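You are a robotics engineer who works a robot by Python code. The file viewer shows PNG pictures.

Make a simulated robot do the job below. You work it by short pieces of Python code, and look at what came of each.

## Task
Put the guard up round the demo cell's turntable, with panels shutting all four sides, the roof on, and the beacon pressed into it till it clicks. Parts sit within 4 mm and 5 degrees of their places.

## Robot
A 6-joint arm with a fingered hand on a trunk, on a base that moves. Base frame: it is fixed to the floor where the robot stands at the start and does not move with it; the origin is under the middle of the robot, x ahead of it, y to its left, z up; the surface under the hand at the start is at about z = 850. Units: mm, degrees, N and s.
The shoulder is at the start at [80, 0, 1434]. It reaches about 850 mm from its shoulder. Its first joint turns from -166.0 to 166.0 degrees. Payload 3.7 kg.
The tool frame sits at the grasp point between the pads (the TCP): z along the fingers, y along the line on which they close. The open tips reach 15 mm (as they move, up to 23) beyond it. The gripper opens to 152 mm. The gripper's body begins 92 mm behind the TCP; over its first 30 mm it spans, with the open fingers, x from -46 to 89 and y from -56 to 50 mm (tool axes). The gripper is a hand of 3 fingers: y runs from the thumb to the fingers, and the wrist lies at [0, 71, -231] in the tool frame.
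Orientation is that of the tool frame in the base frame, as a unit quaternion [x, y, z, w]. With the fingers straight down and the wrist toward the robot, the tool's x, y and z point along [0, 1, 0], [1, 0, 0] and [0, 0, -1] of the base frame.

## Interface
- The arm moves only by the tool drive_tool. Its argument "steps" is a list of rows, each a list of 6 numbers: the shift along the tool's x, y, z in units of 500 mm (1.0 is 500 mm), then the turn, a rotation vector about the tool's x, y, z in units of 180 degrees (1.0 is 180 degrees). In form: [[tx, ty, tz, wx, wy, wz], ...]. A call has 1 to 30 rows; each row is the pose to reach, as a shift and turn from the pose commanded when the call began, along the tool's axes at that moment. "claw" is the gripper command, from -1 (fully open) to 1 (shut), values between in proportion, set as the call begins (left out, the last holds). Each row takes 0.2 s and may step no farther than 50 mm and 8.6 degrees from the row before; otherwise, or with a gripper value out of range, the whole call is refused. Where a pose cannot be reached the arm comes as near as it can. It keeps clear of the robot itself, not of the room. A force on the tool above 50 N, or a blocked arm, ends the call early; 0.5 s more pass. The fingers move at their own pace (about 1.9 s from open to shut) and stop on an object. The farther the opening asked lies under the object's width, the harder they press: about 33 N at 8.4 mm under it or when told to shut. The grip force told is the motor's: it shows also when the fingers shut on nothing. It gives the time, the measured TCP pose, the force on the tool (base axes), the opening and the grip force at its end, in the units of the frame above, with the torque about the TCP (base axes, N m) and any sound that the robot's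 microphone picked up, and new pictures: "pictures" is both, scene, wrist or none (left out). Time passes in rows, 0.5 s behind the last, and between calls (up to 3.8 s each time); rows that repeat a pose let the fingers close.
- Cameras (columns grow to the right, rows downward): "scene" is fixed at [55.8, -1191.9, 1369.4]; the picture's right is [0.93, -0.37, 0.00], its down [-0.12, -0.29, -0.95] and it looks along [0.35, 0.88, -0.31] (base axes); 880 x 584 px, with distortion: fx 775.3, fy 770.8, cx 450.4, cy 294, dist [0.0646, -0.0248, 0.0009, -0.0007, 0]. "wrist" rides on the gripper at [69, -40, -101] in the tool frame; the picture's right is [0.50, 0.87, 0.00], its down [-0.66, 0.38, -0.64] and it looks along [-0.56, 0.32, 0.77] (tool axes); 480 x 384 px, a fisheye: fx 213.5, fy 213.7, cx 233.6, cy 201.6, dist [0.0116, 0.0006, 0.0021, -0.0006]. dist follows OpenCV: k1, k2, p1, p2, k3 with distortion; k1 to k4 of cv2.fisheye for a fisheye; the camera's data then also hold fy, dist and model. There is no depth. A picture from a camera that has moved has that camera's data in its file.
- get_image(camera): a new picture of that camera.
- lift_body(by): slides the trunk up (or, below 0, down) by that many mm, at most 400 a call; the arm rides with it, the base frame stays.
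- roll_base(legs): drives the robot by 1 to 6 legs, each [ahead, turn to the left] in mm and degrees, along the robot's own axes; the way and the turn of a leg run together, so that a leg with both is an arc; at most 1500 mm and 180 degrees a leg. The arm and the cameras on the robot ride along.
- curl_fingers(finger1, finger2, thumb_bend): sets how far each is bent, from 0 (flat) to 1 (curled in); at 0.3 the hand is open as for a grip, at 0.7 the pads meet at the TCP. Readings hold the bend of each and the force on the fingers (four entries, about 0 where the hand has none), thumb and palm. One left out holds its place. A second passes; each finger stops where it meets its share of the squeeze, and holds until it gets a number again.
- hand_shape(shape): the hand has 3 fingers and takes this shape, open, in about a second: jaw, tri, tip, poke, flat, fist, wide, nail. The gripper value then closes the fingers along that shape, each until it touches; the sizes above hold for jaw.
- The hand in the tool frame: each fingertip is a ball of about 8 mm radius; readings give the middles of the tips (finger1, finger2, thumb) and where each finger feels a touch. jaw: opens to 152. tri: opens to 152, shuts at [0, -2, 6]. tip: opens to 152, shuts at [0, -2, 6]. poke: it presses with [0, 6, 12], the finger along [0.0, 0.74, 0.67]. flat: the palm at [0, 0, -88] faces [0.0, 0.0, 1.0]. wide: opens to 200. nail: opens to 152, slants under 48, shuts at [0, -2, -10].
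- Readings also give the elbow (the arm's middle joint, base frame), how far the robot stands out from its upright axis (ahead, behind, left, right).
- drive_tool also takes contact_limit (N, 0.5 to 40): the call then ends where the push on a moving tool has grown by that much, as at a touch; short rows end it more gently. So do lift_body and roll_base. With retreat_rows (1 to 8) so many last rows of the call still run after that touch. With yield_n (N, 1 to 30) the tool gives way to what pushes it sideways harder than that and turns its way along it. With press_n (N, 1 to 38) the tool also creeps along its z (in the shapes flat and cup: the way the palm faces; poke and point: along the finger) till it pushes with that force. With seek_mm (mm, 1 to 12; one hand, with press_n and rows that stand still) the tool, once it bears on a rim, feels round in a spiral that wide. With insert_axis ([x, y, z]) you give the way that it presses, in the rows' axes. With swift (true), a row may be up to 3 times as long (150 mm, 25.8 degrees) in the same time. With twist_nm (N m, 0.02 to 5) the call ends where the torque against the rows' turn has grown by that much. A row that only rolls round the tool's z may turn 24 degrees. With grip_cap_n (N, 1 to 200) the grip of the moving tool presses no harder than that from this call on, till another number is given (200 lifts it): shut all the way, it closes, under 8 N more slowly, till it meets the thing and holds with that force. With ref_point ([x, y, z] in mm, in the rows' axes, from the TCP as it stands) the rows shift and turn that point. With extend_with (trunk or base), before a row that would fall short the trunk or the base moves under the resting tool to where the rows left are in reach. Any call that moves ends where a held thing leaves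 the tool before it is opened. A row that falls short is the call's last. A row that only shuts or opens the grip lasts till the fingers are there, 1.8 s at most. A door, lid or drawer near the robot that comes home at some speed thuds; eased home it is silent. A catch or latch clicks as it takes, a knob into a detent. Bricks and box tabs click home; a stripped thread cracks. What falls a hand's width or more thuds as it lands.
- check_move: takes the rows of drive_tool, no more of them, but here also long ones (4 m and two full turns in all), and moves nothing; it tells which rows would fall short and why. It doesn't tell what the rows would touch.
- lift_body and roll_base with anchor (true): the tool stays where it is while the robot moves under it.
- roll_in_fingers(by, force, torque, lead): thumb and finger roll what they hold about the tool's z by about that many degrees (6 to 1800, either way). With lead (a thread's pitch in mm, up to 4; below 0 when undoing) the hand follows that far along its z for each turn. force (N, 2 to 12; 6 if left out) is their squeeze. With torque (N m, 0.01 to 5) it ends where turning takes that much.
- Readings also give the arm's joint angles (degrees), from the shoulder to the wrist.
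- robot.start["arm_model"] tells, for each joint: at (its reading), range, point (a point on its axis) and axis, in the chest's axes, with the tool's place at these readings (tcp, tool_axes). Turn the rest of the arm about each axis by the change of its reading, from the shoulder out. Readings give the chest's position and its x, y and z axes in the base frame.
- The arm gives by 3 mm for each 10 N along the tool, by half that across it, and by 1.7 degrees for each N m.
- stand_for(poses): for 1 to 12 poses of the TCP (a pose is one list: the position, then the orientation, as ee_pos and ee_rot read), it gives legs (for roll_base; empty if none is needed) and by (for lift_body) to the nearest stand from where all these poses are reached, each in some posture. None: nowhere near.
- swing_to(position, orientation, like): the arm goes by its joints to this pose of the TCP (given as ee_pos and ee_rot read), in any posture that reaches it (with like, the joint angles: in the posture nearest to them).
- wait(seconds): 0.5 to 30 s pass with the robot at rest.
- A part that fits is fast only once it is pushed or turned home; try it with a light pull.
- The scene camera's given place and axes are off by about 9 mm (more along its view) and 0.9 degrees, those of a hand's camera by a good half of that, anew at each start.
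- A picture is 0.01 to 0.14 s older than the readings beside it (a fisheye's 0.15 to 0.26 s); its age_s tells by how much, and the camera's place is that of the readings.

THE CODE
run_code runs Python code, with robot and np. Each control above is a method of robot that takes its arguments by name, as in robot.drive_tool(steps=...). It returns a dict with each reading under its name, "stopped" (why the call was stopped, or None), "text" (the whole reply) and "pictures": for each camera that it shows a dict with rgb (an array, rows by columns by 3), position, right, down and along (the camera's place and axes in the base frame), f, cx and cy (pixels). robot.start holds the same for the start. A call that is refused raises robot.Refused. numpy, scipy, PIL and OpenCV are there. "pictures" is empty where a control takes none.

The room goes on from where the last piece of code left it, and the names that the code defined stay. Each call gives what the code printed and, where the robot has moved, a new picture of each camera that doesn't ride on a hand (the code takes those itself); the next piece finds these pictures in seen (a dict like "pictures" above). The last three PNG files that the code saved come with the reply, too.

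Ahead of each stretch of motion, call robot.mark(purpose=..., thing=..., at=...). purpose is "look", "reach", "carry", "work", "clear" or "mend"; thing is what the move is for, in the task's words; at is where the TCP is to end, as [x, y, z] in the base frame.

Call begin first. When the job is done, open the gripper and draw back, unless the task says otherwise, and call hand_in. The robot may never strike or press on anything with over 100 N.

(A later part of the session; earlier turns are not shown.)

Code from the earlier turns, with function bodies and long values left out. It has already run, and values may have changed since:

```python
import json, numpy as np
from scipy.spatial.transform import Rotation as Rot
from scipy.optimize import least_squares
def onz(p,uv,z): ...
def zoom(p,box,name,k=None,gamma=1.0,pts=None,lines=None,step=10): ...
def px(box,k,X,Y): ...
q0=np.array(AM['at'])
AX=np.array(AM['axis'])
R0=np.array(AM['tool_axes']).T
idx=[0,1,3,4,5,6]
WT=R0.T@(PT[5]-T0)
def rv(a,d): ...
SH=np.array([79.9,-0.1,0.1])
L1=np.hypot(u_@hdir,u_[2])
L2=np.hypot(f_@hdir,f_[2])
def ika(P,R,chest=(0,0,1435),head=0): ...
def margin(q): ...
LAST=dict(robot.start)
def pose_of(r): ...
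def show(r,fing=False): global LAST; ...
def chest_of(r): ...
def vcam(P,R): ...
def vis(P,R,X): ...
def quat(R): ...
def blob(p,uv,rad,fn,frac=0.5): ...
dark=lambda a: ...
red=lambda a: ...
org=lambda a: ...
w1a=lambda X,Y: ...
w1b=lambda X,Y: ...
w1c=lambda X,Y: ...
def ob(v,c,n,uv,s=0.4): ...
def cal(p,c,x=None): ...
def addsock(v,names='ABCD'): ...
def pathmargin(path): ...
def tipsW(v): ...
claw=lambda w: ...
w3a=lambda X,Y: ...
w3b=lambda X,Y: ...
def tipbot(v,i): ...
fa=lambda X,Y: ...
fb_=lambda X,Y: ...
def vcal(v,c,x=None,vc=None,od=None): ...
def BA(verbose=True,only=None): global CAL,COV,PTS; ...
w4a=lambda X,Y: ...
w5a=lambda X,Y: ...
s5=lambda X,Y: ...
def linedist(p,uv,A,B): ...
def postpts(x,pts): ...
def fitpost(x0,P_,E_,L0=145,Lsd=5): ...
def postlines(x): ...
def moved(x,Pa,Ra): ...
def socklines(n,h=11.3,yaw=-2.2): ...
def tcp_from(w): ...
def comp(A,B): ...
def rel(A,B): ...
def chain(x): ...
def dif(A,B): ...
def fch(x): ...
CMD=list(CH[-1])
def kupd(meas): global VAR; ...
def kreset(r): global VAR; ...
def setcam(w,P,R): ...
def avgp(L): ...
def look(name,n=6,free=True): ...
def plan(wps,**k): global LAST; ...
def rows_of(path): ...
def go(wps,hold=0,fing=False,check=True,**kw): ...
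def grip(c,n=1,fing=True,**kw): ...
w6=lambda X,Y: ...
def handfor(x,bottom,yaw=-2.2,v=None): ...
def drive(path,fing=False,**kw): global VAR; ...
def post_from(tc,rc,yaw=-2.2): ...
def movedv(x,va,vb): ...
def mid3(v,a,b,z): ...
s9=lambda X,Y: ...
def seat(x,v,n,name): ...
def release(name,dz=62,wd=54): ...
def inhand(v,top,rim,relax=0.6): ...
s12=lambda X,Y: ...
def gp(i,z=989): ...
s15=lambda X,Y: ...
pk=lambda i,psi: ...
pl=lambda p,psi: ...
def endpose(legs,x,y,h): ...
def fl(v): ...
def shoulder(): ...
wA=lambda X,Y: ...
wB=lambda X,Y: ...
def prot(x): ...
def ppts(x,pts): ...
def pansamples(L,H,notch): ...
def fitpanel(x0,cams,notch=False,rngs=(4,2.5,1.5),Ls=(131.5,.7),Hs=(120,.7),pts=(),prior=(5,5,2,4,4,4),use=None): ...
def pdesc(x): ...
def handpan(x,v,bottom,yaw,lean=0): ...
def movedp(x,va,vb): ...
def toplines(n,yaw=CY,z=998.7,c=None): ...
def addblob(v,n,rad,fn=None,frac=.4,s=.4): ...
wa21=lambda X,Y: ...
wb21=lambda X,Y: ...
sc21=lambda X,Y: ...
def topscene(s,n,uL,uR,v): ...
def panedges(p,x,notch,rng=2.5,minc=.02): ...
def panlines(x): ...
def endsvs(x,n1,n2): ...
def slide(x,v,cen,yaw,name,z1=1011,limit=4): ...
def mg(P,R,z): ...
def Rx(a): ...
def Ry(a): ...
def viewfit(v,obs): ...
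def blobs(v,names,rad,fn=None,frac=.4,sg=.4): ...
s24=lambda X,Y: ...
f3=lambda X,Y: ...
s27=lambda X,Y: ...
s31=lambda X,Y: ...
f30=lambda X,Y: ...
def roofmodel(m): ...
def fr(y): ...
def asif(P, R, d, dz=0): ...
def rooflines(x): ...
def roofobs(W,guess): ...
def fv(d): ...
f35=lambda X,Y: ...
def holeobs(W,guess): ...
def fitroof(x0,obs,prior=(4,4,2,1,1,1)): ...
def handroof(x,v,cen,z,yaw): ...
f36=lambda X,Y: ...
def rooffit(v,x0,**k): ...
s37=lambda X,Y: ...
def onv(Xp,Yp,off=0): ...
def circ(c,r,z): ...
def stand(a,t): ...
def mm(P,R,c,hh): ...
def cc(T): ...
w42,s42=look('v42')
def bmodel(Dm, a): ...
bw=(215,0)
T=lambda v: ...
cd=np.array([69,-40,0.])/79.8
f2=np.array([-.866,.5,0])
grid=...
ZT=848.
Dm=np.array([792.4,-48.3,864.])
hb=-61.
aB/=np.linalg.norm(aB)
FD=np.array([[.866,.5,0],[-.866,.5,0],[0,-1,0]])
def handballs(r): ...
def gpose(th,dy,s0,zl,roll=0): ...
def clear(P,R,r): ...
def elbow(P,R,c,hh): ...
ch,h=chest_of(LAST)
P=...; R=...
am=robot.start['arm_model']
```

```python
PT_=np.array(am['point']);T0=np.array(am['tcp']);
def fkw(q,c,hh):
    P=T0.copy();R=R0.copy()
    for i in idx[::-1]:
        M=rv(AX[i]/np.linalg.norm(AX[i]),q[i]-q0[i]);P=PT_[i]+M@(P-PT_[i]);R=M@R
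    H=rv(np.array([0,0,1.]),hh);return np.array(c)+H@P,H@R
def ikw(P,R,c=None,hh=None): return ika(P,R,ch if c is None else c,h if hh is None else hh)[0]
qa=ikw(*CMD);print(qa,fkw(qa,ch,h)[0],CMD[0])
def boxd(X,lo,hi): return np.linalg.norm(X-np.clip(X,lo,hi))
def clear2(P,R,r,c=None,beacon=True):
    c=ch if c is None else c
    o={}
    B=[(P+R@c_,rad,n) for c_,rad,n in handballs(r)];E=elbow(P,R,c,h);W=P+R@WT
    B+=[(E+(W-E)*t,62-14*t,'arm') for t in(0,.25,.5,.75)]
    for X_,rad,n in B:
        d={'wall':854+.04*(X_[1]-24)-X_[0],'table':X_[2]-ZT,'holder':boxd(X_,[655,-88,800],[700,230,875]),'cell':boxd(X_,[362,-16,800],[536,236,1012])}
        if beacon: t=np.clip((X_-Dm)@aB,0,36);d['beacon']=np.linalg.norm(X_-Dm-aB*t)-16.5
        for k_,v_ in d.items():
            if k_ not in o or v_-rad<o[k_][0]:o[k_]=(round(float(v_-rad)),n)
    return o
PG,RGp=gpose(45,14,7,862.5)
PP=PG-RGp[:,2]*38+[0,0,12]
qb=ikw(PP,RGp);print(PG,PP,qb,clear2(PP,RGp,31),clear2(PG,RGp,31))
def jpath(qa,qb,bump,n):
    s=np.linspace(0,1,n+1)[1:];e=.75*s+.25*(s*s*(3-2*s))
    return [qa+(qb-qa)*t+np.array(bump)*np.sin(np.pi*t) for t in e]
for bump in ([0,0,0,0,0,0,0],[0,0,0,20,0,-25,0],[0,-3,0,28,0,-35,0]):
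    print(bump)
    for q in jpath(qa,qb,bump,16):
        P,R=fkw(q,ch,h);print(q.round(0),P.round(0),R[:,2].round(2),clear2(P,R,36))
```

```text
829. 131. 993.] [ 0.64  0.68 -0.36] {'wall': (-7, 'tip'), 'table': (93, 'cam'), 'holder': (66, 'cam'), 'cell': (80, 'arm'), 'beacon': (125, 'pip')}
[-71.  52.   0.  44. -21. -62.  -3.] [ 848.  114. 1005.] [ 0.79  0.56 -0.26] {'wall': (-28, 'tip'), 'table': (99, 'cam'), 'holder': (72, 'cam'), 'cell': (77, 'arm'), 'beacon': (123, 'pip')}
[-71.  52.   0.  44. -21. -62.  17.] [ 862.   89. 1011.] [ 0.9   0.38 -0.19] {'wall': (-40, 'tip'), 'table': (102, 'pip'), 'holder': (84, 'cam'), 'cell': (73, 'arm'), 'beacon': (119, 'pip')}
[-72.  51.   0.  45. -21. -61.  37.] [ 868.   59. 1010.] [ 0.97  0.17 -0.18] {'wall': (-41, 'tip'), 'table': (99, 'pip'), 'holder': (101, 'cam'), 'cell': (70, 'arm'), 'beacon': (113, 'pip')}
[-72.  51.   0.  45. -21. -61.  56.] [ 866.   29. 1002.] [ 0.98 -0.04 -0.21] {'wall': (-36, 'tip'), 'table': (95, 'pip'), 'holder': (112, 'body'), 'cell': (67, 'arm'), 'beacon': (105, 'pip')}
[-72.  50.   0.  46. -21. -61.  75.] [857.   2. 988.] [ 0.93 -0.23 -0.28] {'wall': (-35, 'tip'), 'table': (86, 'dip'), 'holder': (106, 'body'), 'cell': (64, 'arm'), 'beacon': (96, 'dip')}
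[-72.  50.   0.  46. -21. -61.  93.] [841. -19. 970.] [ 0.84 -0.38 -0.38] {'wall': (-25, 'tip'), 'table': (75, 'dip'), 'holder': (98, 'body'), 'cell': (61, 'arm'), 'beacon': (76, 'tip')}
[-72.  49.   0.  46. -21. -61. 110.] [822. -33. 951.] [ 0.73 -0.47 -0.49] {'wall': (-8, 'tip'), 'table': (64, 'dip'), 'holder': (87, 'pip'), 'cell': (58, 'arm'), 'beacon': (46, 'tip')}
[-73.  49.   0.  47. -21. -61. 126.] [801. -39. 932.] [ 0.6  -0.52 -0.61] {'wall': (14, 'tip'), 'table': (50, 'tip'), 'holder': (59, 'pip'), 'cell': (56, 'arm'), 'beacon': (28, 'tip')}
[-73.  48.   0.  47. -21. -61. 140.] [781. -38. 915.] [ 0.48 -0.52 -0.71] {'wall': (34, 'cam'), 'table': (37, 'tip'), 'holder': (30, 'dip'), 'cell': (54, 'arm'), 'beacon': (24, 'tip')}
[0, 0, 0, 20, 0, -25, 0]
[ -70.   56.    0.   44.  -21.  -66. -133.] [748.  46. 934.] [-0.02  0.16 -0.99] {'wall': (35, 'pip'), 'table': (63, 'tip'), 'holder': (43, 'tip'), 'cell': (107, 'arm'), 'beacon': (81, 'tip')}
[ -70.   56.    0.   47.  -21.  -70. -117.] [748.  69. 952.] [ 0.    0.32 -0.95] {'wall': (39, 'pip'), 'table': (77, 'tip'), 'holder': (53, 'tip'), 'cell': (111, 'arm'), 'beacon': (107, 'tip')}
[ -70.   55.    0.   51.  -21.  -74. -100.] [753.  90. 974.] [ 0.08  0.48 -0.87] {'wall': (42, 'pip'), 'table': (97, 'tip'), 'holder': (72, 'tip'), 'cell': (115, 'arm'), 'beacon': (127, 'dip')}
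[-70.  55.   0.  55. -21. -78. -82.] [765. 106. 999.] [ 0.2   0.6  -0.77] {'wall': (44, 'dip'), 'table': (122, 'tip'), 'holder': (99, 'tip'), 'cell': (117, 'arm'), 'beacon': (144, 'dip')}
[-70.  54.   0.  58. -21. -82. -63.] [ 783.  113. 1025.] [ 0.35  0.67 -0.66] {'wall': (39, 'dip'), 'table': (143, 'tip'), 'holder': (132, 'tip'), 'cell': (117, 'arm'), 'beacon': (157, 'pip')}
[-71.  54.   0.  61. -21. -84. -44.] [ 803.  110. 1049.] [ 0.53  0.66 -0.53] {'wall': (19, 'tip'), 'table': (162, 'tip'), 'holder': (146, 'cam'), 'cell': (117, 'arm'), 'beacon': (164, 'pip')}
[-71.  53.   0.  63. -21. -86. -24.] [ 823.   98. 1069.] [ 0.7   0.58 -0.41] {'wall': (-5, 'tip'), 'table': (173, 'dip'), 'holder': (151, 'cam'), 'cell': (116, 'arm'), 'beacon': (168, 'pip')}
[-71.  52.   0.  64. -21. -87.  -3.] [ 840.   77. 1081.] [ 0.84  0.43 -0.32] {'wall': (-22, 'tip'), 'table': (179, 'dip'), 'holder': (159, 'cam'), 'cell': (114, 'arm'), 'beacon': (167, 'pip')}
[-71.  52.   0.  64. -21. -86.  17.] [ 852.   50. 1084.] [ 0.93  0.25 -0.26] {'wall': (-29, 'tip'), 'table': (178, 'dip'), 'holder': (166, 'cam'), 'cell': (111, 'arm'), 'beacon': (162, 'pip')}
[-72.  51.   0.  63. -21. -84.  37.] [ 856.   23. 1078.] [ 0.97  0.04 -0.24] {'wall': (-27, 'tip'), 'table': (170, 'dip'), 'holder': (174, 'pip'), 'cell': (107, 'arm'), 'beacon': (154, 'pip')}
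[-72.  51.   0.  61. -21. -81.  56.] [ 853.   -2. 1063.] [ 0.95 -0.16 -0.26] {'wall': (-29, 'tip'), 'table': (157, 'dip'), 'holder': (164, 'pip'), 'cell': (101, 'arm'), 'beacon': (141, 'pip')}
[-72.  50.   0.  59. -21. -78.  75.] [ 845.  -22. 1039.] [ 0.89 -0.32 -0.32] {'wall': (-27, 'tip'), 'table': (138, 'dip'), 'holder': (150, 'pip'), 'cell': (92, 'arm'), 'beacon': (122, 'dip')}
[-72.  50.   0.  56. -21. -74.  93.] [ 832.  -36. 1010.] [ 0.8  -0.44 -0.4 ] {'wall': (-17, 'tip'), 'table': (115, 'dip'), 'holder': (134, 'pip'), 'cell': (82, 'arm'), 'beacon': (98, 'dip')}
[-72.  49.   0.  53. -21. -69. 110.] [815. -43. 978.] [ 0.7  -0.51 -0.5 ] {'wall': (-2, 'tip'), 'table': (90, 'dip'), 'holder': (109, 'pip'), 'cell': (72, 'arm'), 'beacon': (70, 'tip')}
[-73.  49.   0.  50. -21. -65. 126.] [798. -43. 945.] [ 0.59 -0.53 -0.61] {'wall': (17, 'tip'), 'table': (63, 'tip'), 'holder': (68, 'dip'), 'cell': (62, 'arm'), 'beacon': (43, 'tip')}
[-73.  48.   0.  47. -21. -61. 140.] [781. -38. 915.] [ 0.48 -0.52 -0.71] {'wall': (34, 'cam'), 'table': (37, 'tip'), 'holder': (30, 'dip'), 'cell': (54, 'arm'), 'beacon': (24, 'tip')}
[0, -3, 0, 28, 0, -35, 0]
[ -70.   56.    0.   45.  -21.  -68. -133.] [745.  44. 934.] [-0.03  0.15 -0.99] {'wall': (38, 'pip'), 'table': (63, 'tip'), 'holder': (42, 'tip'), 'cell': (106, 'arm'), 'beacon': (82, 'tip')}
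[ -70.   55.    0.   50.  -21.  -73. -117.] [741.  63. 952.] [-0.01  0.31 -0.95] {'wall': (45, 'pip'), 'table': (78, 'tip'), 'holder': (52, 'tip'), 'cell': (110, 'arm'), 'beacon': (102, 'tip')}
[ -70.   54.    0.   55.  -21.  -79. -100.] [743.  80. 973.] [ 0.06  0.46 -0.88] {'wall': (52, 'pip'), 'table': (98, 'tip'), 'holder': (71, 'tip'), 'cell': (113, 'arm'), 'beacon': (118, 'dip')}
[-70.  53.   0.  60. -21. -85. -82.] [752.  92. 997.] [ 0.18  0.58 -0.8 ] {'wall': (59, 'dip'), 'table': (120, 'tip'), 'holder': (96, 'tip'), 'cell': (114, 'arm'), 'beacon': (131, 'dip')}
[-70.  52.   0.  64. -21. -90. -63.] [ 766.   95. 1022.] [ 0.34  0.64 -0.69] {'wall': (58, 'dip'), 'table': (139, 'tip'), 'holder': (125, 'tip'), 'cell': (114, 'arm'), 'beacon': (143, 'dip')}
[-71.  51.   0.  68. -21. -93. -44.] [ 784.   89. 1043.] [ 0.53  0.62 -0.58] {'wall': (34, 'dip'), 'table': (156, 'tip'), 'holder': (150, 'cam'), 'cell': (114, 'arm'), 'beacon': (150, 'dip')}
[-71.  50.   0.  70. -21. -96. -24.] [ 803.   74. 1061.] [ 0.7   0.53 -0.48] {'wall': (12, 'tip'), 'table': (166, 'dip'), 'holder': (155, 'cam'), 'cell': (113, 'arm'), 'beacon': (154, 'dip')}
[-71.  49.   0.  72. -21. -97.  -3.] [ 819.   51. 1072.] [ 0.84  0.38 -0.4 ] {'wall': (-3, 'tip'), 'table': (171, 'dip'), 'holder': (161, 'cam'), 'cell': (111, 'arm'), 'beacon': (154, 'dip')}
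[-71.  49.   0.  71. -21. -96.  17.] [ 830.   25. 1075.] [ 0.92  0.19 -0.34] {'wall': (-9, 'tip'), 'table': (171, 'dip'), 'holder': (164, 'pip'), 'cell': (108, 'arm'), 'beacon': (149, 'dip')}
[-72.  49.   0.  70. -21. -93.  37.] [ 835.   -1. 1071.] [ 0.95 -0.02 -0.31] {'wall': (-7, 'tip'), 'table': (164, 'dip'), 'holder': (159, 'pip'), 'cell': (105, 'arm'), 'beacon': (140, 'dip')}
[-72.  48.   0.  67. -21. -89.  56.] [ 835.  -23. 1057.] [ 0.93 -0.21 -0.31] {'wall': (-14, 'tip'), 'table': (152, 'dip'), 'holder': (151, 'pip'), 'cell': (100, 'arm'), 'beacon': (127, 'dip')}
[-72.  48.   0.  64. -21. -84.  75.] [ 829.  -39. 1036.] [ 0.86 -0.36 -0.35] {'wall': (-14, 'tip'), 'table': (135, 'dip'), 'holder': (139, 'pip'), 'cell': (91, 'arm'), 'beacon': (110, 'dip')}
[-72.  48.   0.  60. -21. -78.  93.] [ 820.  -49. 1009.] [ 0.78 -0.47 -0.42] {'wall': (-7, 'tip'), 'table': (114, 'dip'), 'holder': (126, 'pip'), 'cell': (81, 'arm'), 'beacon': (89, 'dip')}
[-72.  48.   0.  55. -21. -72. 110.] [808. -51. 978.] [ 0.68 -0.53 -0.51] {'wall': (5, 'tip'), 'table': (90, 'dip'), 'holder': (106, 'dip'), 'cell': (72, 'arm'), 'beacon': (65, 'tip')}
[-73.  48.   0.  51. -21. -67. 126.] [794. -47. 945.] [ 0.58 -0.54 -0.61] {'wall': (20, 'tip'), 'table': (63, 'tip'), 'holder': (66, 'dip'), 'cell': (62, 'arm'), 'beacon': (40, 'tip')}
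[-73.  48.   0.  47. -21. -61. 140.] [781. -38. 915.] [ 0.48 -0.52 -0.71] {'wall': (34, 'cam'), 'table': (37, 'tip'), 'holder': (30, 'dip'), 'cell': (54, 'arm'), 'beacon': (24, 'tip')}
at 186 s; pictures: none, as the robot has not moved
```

```python
from scipy.optimize import minimize
HB=handballs(36);HC=np.array([b[0] for b in HB]);HR=np.array([b[1] for b in HB])
def clv(P,R):
    X_=P+HC@R.T;E=elbow(P,R,ch,h);W=P+R@WT;t=np.array([0,.25,.5,.75]);X_=np.r_[X_,E+(W-E)*t[:,None]];rad=np.r_[HR,62-14*t]
    bd=lambda lo,hi:np.linalg.norm(X_-np.clip(X_,lo,hi),axis=1)
    tt=np.clip((X_-Dm)@aB,0,36)
    return np.array([(854+.04*(X_[:,1]-24)-X_[:,0]-rad).min(),(X_[:,2]-ZT-rad).min(),(bd([655,-88,800],[700,230,875])-rad).min(),(bd([362,-16,800],[536,236,1012])-rad).min(),(np.linalg.norm(X_-Dm-np.outer(tt,aB),axis=1)-16.5-rad).min()])
def jp(x,n):
    s=np.linspace(0,1,n+1);e=.7*s+.3*(s*s*(3-2*s));B=np.zeros((3,7));B[:,[0,1,3,4,5]]=x.reshape(3,5)
    return [qa+(qb-qa)*t+B[0]*np.sin(np.pi*t)+B[1]*np.sin(2*np.pi*t)+B[2]*np.sin(3*np.pi*t) for t in e]
def resid(x):
    Q=jp(x,18);PR=[fkw(q,ch,h) for q in Q];o=[]
    for i in range(1,len(Q)):
        o+=list((PR[i][0]-PR[i-1][0])/10);o+=list((Q[i]-Q[i-1])[:6]/4)
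        o+=[np.degrees(Rot.from_matrix(PR[i][1]@PR[i-1][1].T).magnitude())/5]
        if i<len(Q)-1:o+=list(np.minimum(clv(*PR[i])-[27,27,25,40,20],0)*1.5)+[min(margin(Q[i])-7,0)*2]
    return np.array(o)
x0=np.zeros((3,5));x0[0]=[0,-6,30,0,-35]
so=least_squares(resid,x0.ravel(),max_nfev=40);print(so.x.reshape(3,5).round(1))
Q=jp(so.x,18);PR=[fkw(q,ch,h) for q in Q]
for i,(q,(P,R)) in enumerate(zip(Q,PR)): print(q.round(0),P.round(0),R[:,2].round(2),clv(P,R).round(0), round(np.degrees(Rot.from_matrix(R@PR[max(i-1,0)][1].T).magnitude()),1))
def placeR(al,fh):
    f=np.array([np.cos(np.radians(fh)),np.sin(np.radians(fh)),0]);Z=np.array([0,0,1.]);t=np.radians(al)
    z=f*np.sin(t)-Z*np.cos(t);u=-f*np.cos(t)-Z*np.sin(t);v=np.cross(Z,f)
    y=.5*u+.8660254*v;x=np.cross(y,z);assert x@u>0;return np.c_[x,y,z]
for al in (0,20,45):
    for fh in (60,90,120,150,180):
        R=placeR(al,fh);o=[]
        for z in (1380,1480):
            s=ika(np.array([449,109,1060.]),R,np.r_[ch[:2],z],h);o.append((round(margin(s[0])),s[0].round(0).tolist()) if s else 'far')
        print(al,fh,o)
```

```text
[[ -0.1 -10.7  18.8   0.2 -27. ]
 [  3.9  -0.6   2.1  -3.7   0.2]
 [  0.3   0.6  -0.3   0.8   1.1]]
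[ -69.   57.    0.   40.  -21.  -62. -147.] [754.  25. 921.] [ 0.  0. -1.] [ 22.  55.  37. 103.  53.] 0.0
[ -68.   55.    0.   43.  -21.  -65. -135.] [752.  27. 919.] [-0.02  0.11 -0.99] [ 30.  49.  35. 102.  59.] 13.1
[ -67.   53.    0.   47.  -22.  -68. -122.] [754.  29. 918.] [-0.01  0.24 -0.97] [ 30.  46.  29. 101.  56.] 14.6
[ -67.   51.    0.   50.  -23.  -72. -107.] [758.  32. 920.] [ 0.04  0.36 -0.93] [32. 45. 28. 99. 51.] 15.8
[-66.  49.   0.  54. -23. -76. -91.] [765.  34. 921.] [ 0.13  0.46 -0.88] [38. 46. 31. 96. 43.] 16.6
[-66.  47.   0.  57. -24. -80. -75.] [772.  35. 923.] [ 0.25  0.52 -0.81] [43. 46. 35. 91. 35.] 17.1
[-67.  45.   0.  60. -24. -84. -58.] [778.  35. 925.] [ 0.39  0.54 -0.75] [39. 43. 41. 84. 29.] 17.2
[-68.  43.   0.  62. -23. -87. -40.] [782.  34. 926.] [ 0.53  0.52 -0.68] [30. 40. 49. 75. 26.] 17.0
[-70.  42.   0.  63. -23. -89. -22.] [784.  33. 927.] [ 0.65  0.45 -0.61] [27. 38. 43. 65. 27.] 16.8
[-72.  41.   0.  63. -21. -90.  -3.] [785.  31. 930.] [ 0.76  0.35 -0.55] [27. 35. 39. 54. 34.] 16.6
[-73.  41.   0.  62. -20. -89.  15.] [786.  28. 933.] [ 0.84  0.22 -0.49] [30. 34. 29. 45. 42.] 16.7
[-75.  42.   0.  60. -18. -87.  33.] [786.  22. 937.] [ 0.89  0.08 -0.45] [35. 35. 25. 41. 48.] 16.9
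[-75.  43.   0.  59. -17. -84.  51.] [787.  13. 939.] [ 0.9  -0.07 -0.44] [39. 37. 26. 40. 49.] 17.1
[-76.  44.   0.  56. -16. -80.  68.] [787.   2. 940.] [ 0.87 -0.22 -0.44] [32. 39. 31. 42. 47.] 17.0
[-76.  45.   0.  54. -16. -76.  85.] [786. -11. 938.] [ 0.81 -0.35 -0.47] [28. 41. 40. 44. 42.] 16.7
[-75.  46.   0.  52. -17. -72. 100.] [784. -22. 934.] [ 0.73 -0.44 -0.52] [27. 42. 52. 47. 36.] 15.9
[-74.  47.   0.  50. -18. -68. 115.] [783. -31. 928.] [ 0.64 -0.5  -0.58] [29. 42. 52. 49. 30.] 14.8
[-74.  48.   0.  49. -19. -64. 128.] [781. -37. 921.] [ 0.56 -0.52 -0.64] [33. 39. 40. 52. 26.] 13.5
[-73.  48.   0.  47. -21. -61. 140.] [781. -38. 915.] [ 0.48 -0.52 -0.71] [34. 37. 30. 54. 24.] 11.9
0 60 [(4, [-104.0, 41.0, 0.0, 89.0, -41.0, -111.0, -129.0]), (17, [-104.0, 34.0, 0.0, 80.0, -38.0, -98.0, -118.0])]
0 90 [(13, [-101.0, 37.0, 0.0, 98.0, -25.0, -102.0, -152.0]), (27, [-101.0, 29.0, 0.0, 89.0, -25.0, -86.0, -145.0])]
0 120 [(-4, [-97.0, 35.0, 0.0, 102.0, -4.0, -98.0, -176.0]), (-2, [-97.0, 27.0, 0.0, 93.0, -4.0, -80.0, -174.0])]
0 150 [(11, [-92.0, 36.0, 0.0, 100.0, 18.0, -99.0, 161.0]), (17, [-92.0, 28.0, 0.0, 91.0, 18.0, -83.0, 155.0])]
0 180 [(8, [-89.0, 40.0, 0.0, 93.0, 36.0, -107.0, 137.0]), (22, [-89.0, 32.0, 0.0, 84.0, 35.0, -93.0, 127.0])]
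20 60 [(15, [-106.0, 29.0, 0.0, 108.0, -44.0, -100.0, -121.0]), (28, [-106.0, 20.0, 0.0, 98.0, -44.0, -87.0, -108.0])]
20 90 [(25, [-97.0, 25.0, 0.0, 115.0, -17.0, -90.0, -144.0]), (33, [-97.0, 16.0, 0.0, 104.0, -18.0, -71.0, -139.0])]
20 120 [(2, [-88.0, 27.0, 0.0, 111.0, 14.0, -87.0, -170.0]), (-3, [-88.0, 19.0, 0.0, 100.0, 15.0, -69.0, -175.0])]
20 150 [(7, [-82.0, 34.0, 0.0, 97.0, 40.0, -93.0, 165.0]), (19, [-82.0, 27.0, 0.0, 87.0, 41.0, -79.0, 153.0])]
20 180 [(11, [-81.0, 44.0, 0.0, 77.0, 55.0, -104.0, 140.0]), (21, [-81.0, 39.0, 0.0, 64.0, 52.0, -94.0, 126.0])]
45 60 [(28, [-110.0, 12.0, 0.0, 119.0, -53.0, -78.0, -100.0]), (43, [-110.0, 6.0, 0.0, 104.0, -59.0, -66.0, -82.0])]
45 90 [(23, [-92.0, 9.0, 0.0, 124.0, -8.0, -61.0, -134.0]), (38, [-92.0, 2.0, 0.0, 109.0, -11.0, -39.0, -129.0])]
45 120 [(1, [-77.0, 17.0, 0.0, 111.0, 39.0, -67.0, -171.0]), (0, [-77.0, 11.0, 0.0, 97.0, 48.0, -52.0, 172.0])]
45 150 [(10, [-73.0, 32.0, 0.0, 86.0, 65.0, -83.0, 162.0]), (28, [-73.0, 28.0, 0.0, 69.0, 69.0, -76.0, 144.0])]
45 180 [(14, [-75.0, 53.0, 0.0, 44.0, 73.0, -101.0, 134.0]), 'far']
at 186 s; pictures: none, as the robot has not moved
```

```python
Q=jp(so.x,24);n=len(Q)-1
path=[]
for i,q in enumerate(Q[1:],1):
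    P,R=fkw(q,ch,h);path.append((P+[0,0,7*np.sin(np.pi*i/n)],R))
path[-1]=(PP,RGp)
print(pathmargin(path))
c=robot.check_move(steps=rows_of(path));print(c['text'])
```

```text
[np.float64(34.0), np.float64(43.0), np.float64(45.0), np.float64(42.0), np.float64(39.0), np.float64(36.0), np.float64(33.0), np.float64(30.0), np.float64(28.0), np.float64(26.0), np.float64(24.0), np.float64(24.0), np.float64(24.0), np.float64(26.0), np.float64(28.0), np.float64(30.0), np.float64(33.0), np.float64(36.0), np.float64(39.0), np.float64(43.0), np.float64(46.0), np.float64(48.0), np.float64(41.0), np.float64(32.0)]
would fall short: row 15, 16, 17, 18, 19, 20, 21, 22, 23, 24 (row 15: the arm is stretched; short by 2.0 mm and 175.0 degrees; another posture of the arm reaches the last pose; with extend_with the robot looks for a place from which the rows are in reach)
fingertips at the last pose, as now bent (base frame): [[804.0, -64.0, 939.0], [746.0, -57.0, 894.0], [800.0, -7.0, 895.0]]
at 186 s; pictures: scene
```

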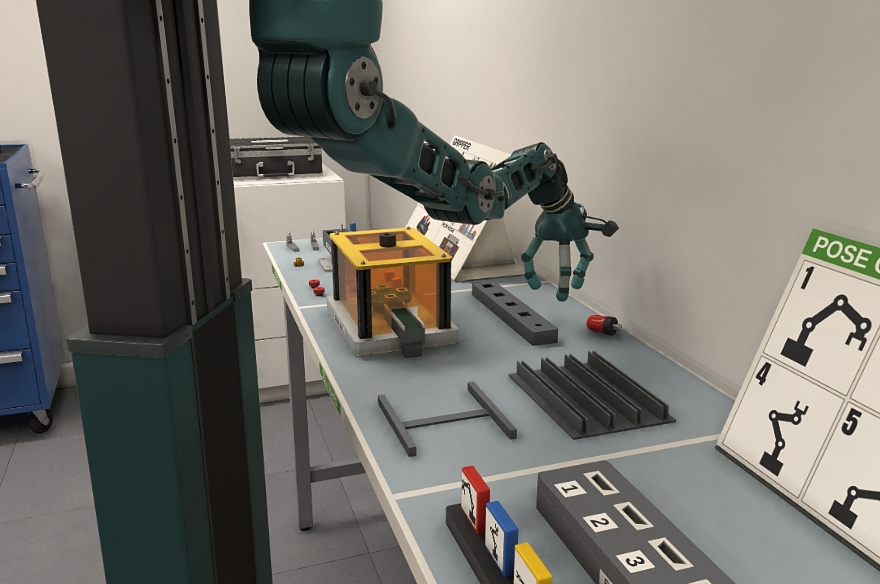

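```python
rows=np.array(rows_of(path));print(rows.round(3)[11:18])
ru=rows.copy()
for i in range(1,len(ru)):
    v=ru[i,3:];m=np.linalg.norm(v);alt=v*(m-2)/m
    if np.linalg.norm(alt-ru[i-1,3:])<np.linalg.norm(v-ru[i-1,3:]):ru[i,3:]=alt
print(ru.round(3)[13:])
try: print(robot.check_move(steps=ru.tolist())['text'])
except Exception as e: print('refused',e)
```

```text
[[-0.   -0.06 -0.03  0.04 -0.4   0.7 ]
 [ 0.   -0.06 -0.04  0.05 -0.44  0.75]
 [ 0.01 -0.06 -0.04  0.05 -0.48  0.81]
 [ 0.02 -0.06 -0.05 -0.05  0.52 -0.84]
 [ 0.04 -0.06 -0.05 -0.05  0.49 -0.78]
 [ 0.05 -0.06 -0.05 -0.04  0.46 -0.71]
 [ 0.07 -0.05 -0.05 -0.04  0.43 -0.65]]
[[ 0.01 -0.06 -0.04  0.05 -0.48  0.81]
 [ 0.02 -0.06 -0.05  0.06 -0.53  0.86]
 [ 0.04 -0.06 -0.05  0.06 -0.58  0.92]
 [ 0.05 -0.06 -0.05  0.06 -0.63  0.97]
 [ 0.07 -0.05 -0.05  0.06 -0.68  1.02]
 [ 0.09 -0.05 -0.04  0.06 -0.73  1.06]
 [ 0.1  -0.04 -0.03  0.05 -0.78  1.11]
 [ 0.12 -0.04 -0.02  0.04 -0.83  1.15]
 [ 0.13 -0.04 -0.01  0.03 -0.89  1.18]
 [ 0.13 -0.03  0.    0.   -0.94  1.21]
 [ 0.13 -0.03  0.01 -0.03 -0.98  1.24]]
every row is in reach
fingertips at the last pose, as now bent (base frame): [[804.0, -64.0, 939.0], [746.0, -57.0, 894.0], [800.0, -7.0, 895.0]]
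at 186 s; pictures: scene
```

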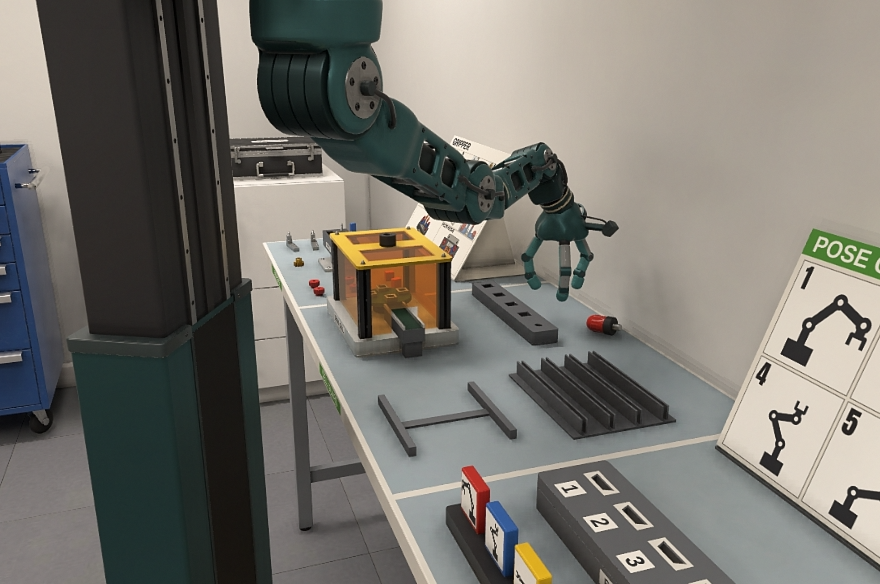

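```python
_rows_of=rows_of
def rows_of(path):
    ru=np.array(_rows_of(path))
    for i in range(1,len(ru)):
        v=ru[i,3:];m=np.linalg.norm(v)
        if m>1e-6:
            alt=v*(m-2)/m
            if np.linalg.norm(alt-ru[i-1,3:])<np.linalg.norm(v-ru[i-1,3:]):ru[i,3:]=alt
    return ru.tolist()
robot.mark(purpose='mend',thing='beacon',at=PG.tolist())
r=drive(path,True,claw=claw(48),swift=True)
w43,s43=look('v43')
aB=np.array([np.cos(np.radians(hb)),np.sin(np.radians(hb)),.02])
zoom(w43,(140,90,340,270),'a.png',k=6,lines=bmodel(Dm,aB))
zoom(s43,(500,230,650,360),'b.png',k=8,lines=bmodel(Dm,aB))
```

```text
t=191.7 P=[779.1 -37.4 913.1] yaw=245.2 z=[0.48, -0.517, -0.709] F=[0.3, -0.4, 0.3] T=[0.01, 0.01, 0.0] gap=49.2 grip=0.1 stop=None
   q [-73.0, 47.6, 0.0, 48.8, -20.5, -62.1, 139.8] chest [173.2, -304.4, 1313.3] base [170.7, -305.3, -30.5]
   tips [[28.3, 16.3, 5.2], [-27.6, 15.5, 6.7], [-0.4, -32.3, 6.2]] ff [0.0, 0.0, 0.0, 0.0, 0.1, 0.0] bend [0.58, 0.57, 0.57]
    {"joints allow a turn about the tool's z of": [20.0, -40.0]}
   cmd [780.28 -38.02 914.2 ] 245.2
at 192 s; pictures: scene, a.png, b.png
```

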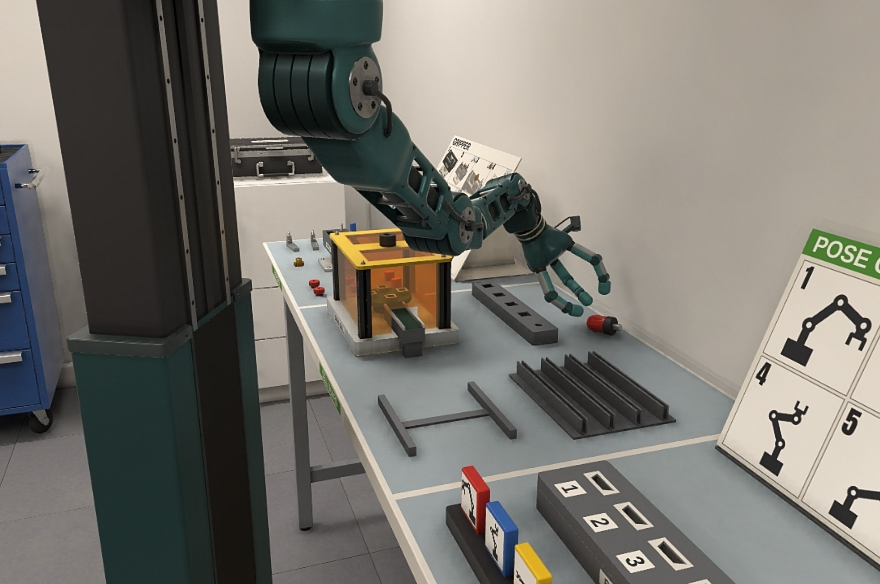

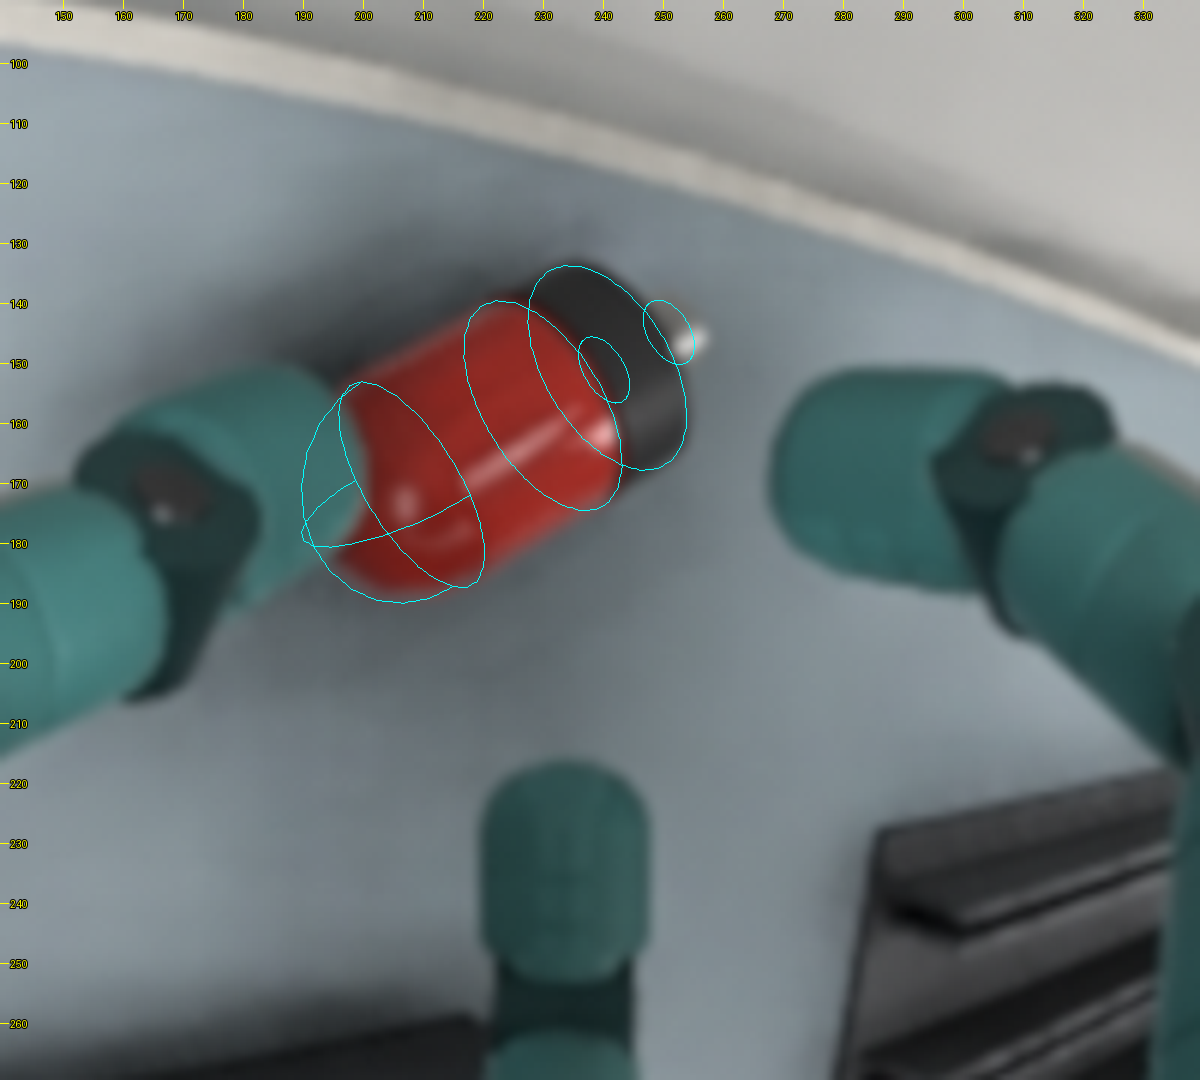

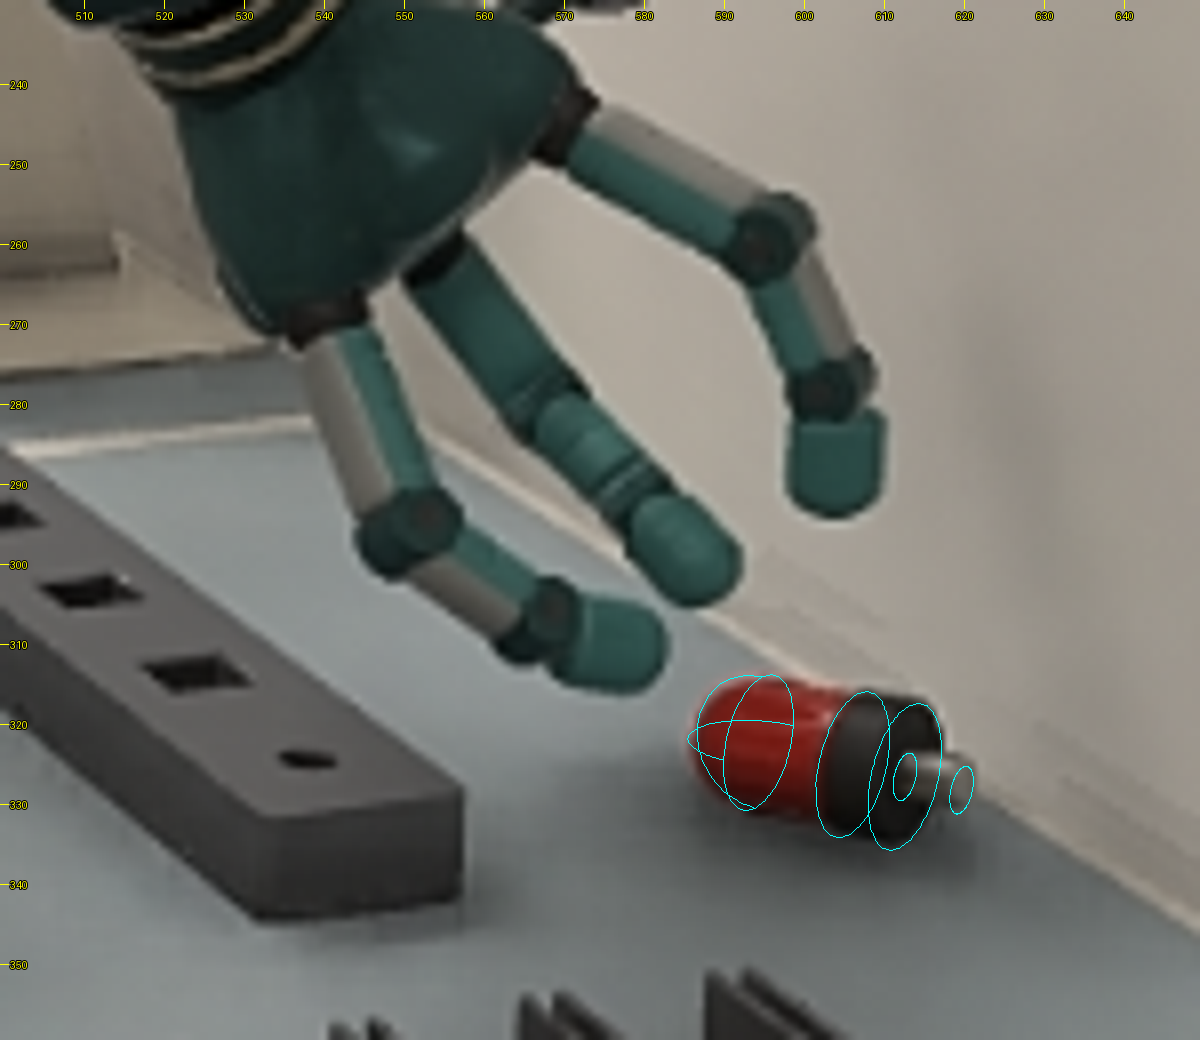

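```python
Dm=np.array([793.1,-48.4,864.2]);aB/=np.linalg.norm(aB)
PG,RGp=gpose(45,14,7,862.8);print(PG,clear(PG,RGp,32.5))
r=go([(PG-aB*5+[0,0,20],RGp,8),(PG+[0,0,5],RGp,0),(PG+[0,0,2],RGp,0),(PG,RGp,0)],fing=True,contact_limit=4)
w44,s44=look('v44')
zoom(w44,(140,110,340,290),'a.png',k=6,lines=bmodel(Dm,aB))
zoom(s44,(540,270,660,360),'b.png',k=10,lines=bmodel(Dm,aB))
```

```text
[799.72 -57.99 876.02] {'wall': (14.2, 'cam'), 'table': (-0.7, 'tip'), 'holder': (19.7, 'pip')}
t=194.1 P=[799.5 -57.7 876.3] yaw=245.1 z=[0.483, -0.519, -0.706] F=[-0.5, -0.1, 0.9] T=[0.01, 0.01, -0.01] gap=49.1 grip=0.1 stop=None
   q [-70.0, 50.3, 0.0, 35.1, -21.3, -50.6, 141.2] chest [172.9, -304.5, 1313.3] base [170.7, -305.3, -30.5]
   tips [[28.3, 16.3, 5.2], [-27.6, 15.5, 6.7], [-0.4, -32.3, 6.2]] ff [0.0, 0.0, 0.0, 0.1, 0.8, 0.0] bend [0.58, 0.57, 0.57]
    {'touch': [None, None, [-5.1, -33.8, 15.3]], "joints allow a turn about the tool's z of": [20.0, -20.0]}
   cmd [799.68 -57.93 876.07] 245.2
at 194 s; pictures: scene, a.png, b.png
```

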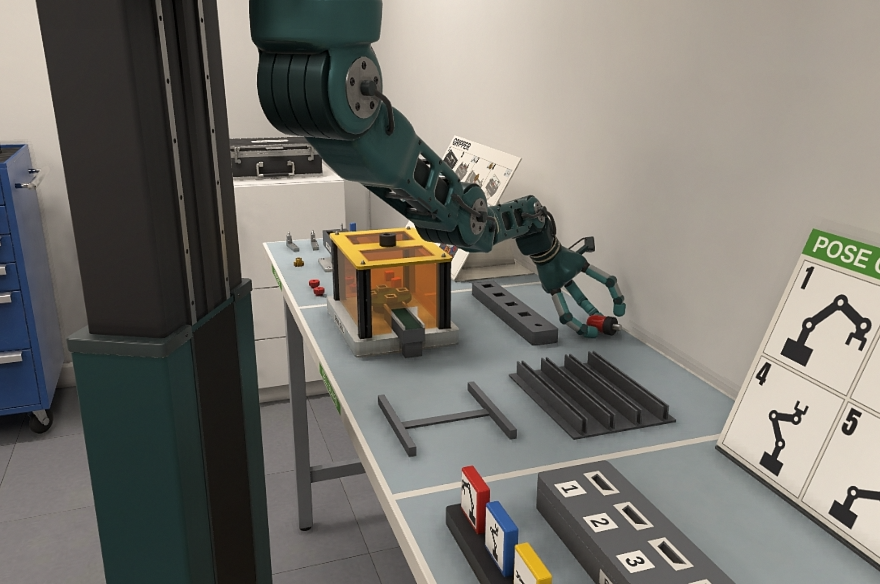

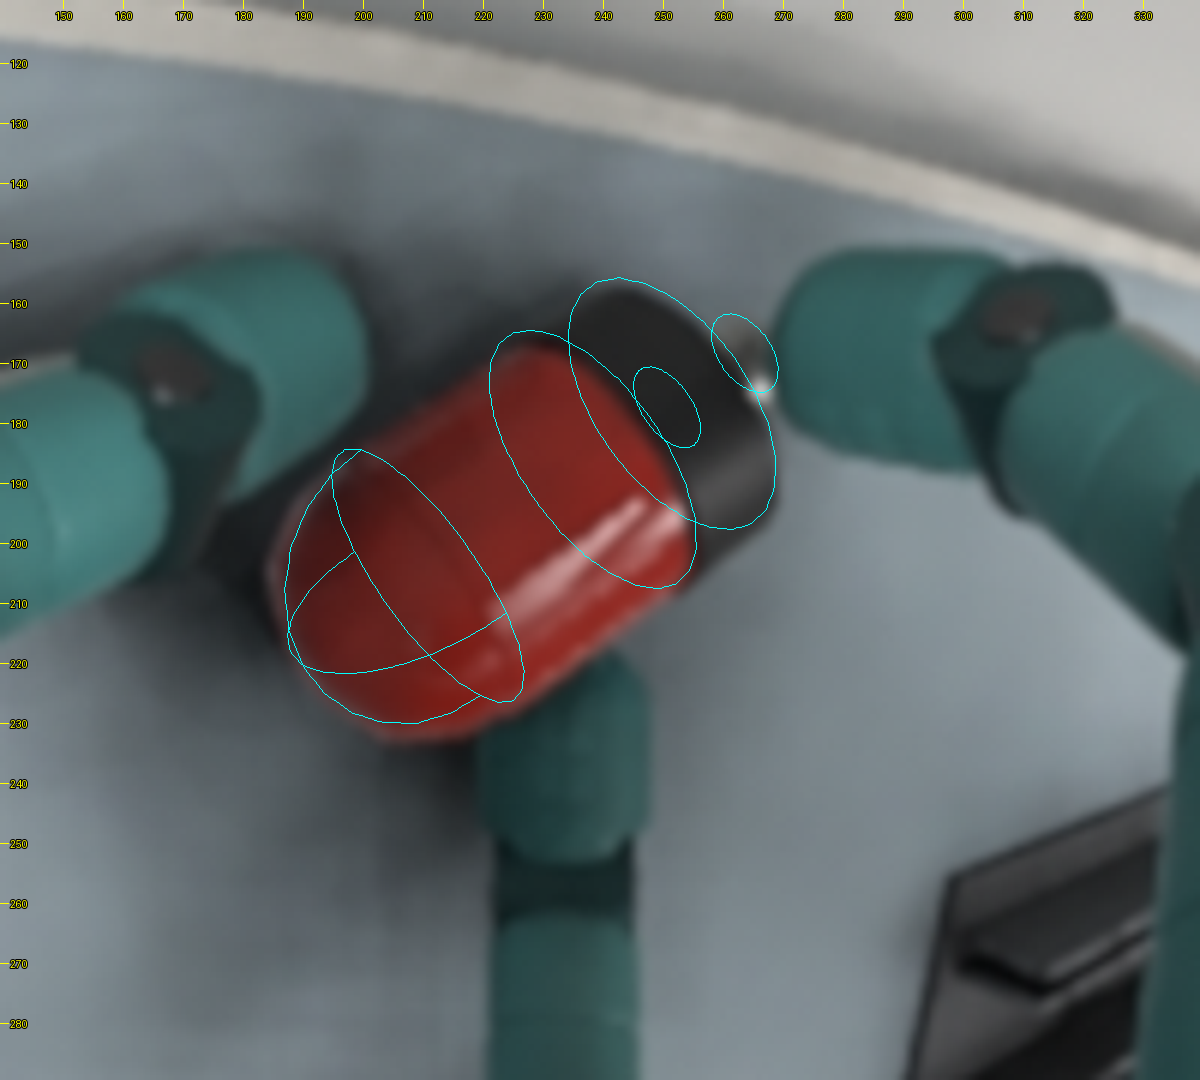

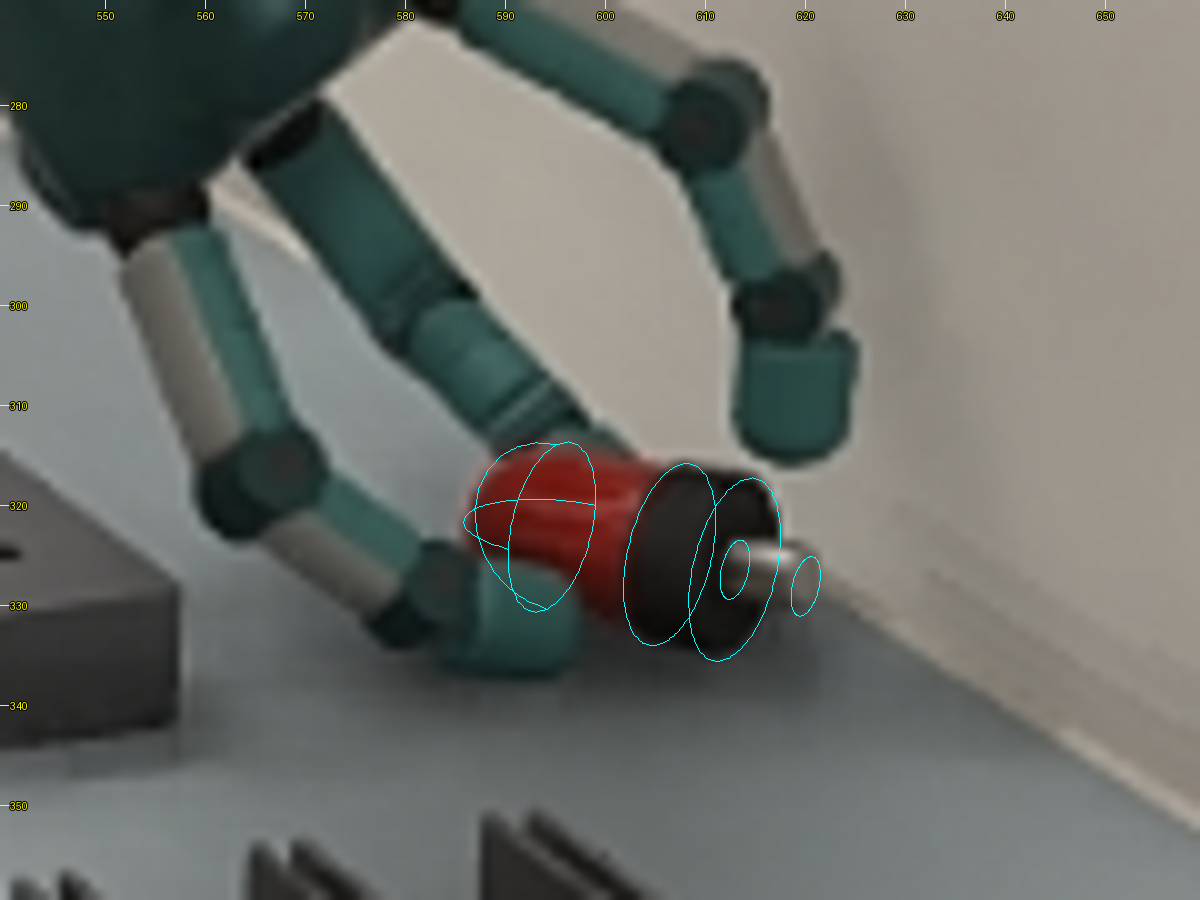

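```python
r=grip(claw(16),1,fing=True,grip_cap_n=10)
w45,s45=look('v45',free=False)
zoom(w45,(140,110,340,290),'a.png',k=6,lines=bmodel(Dm,aB))
zoom(s45,(540,270,660,360),'b.png',k=10,lines=bmodel(Dm,aB))
P,R=pose_of(r)
for t in r['fingertips']+[t for t in r.get('touch',[]) if t]:
    X_=P+R@np.array(t)-Dm;print(np.round([X_@aB,X_@np.cross(aB,[0,0,1]),X_[2]],1))
```

```text
t=195.5 P=[799.3 -58.5 875.2] yaw=245.2 z=[0.481, -0.518, -0.707] F=[0.7, 0.1, 0.6] T=[-0.05, -0.01, 0.0] gap=35.7 grip=7.2 stop=None
   q [-70.0, 50.2, 0.0, 35.2, -21.3, -50.7, 141.2] chest [173.1, -304.5, 1313.3] base [170.7, -305.3, -30.5]
   tips [[20.8, 12.0, 4.6], [-21.8, 12.8, 5.7], [-0.3, -24.4, 4.8]] ff [4.4, 6.8, 0.0, 0.1, 4.8, 0.0] bend [0.62, 0.61, 0.61]
    {'mean force': [0.08, -0.28, 1.42], 'touch': [[15.6, 12.4, 7.9], [-17.9, 9.6, 5.6], [-3.5, -19.3, 4.5]], "joints allow a turn about the tool's z of": [20.0, -20.0]}
   cmd [799.71 -57.97 875.85] 245.2
[31.9 -5.5 24.7]
[12.5 22.  -1.8]
[  1.5 -19.5  -1.2]
[31.9 -2.4 19.4]
[12.5 17.1 -0.5]
[  2.6 -13.6  -1.2]
at 195 s; pictures: scene, a.png, b.png
```

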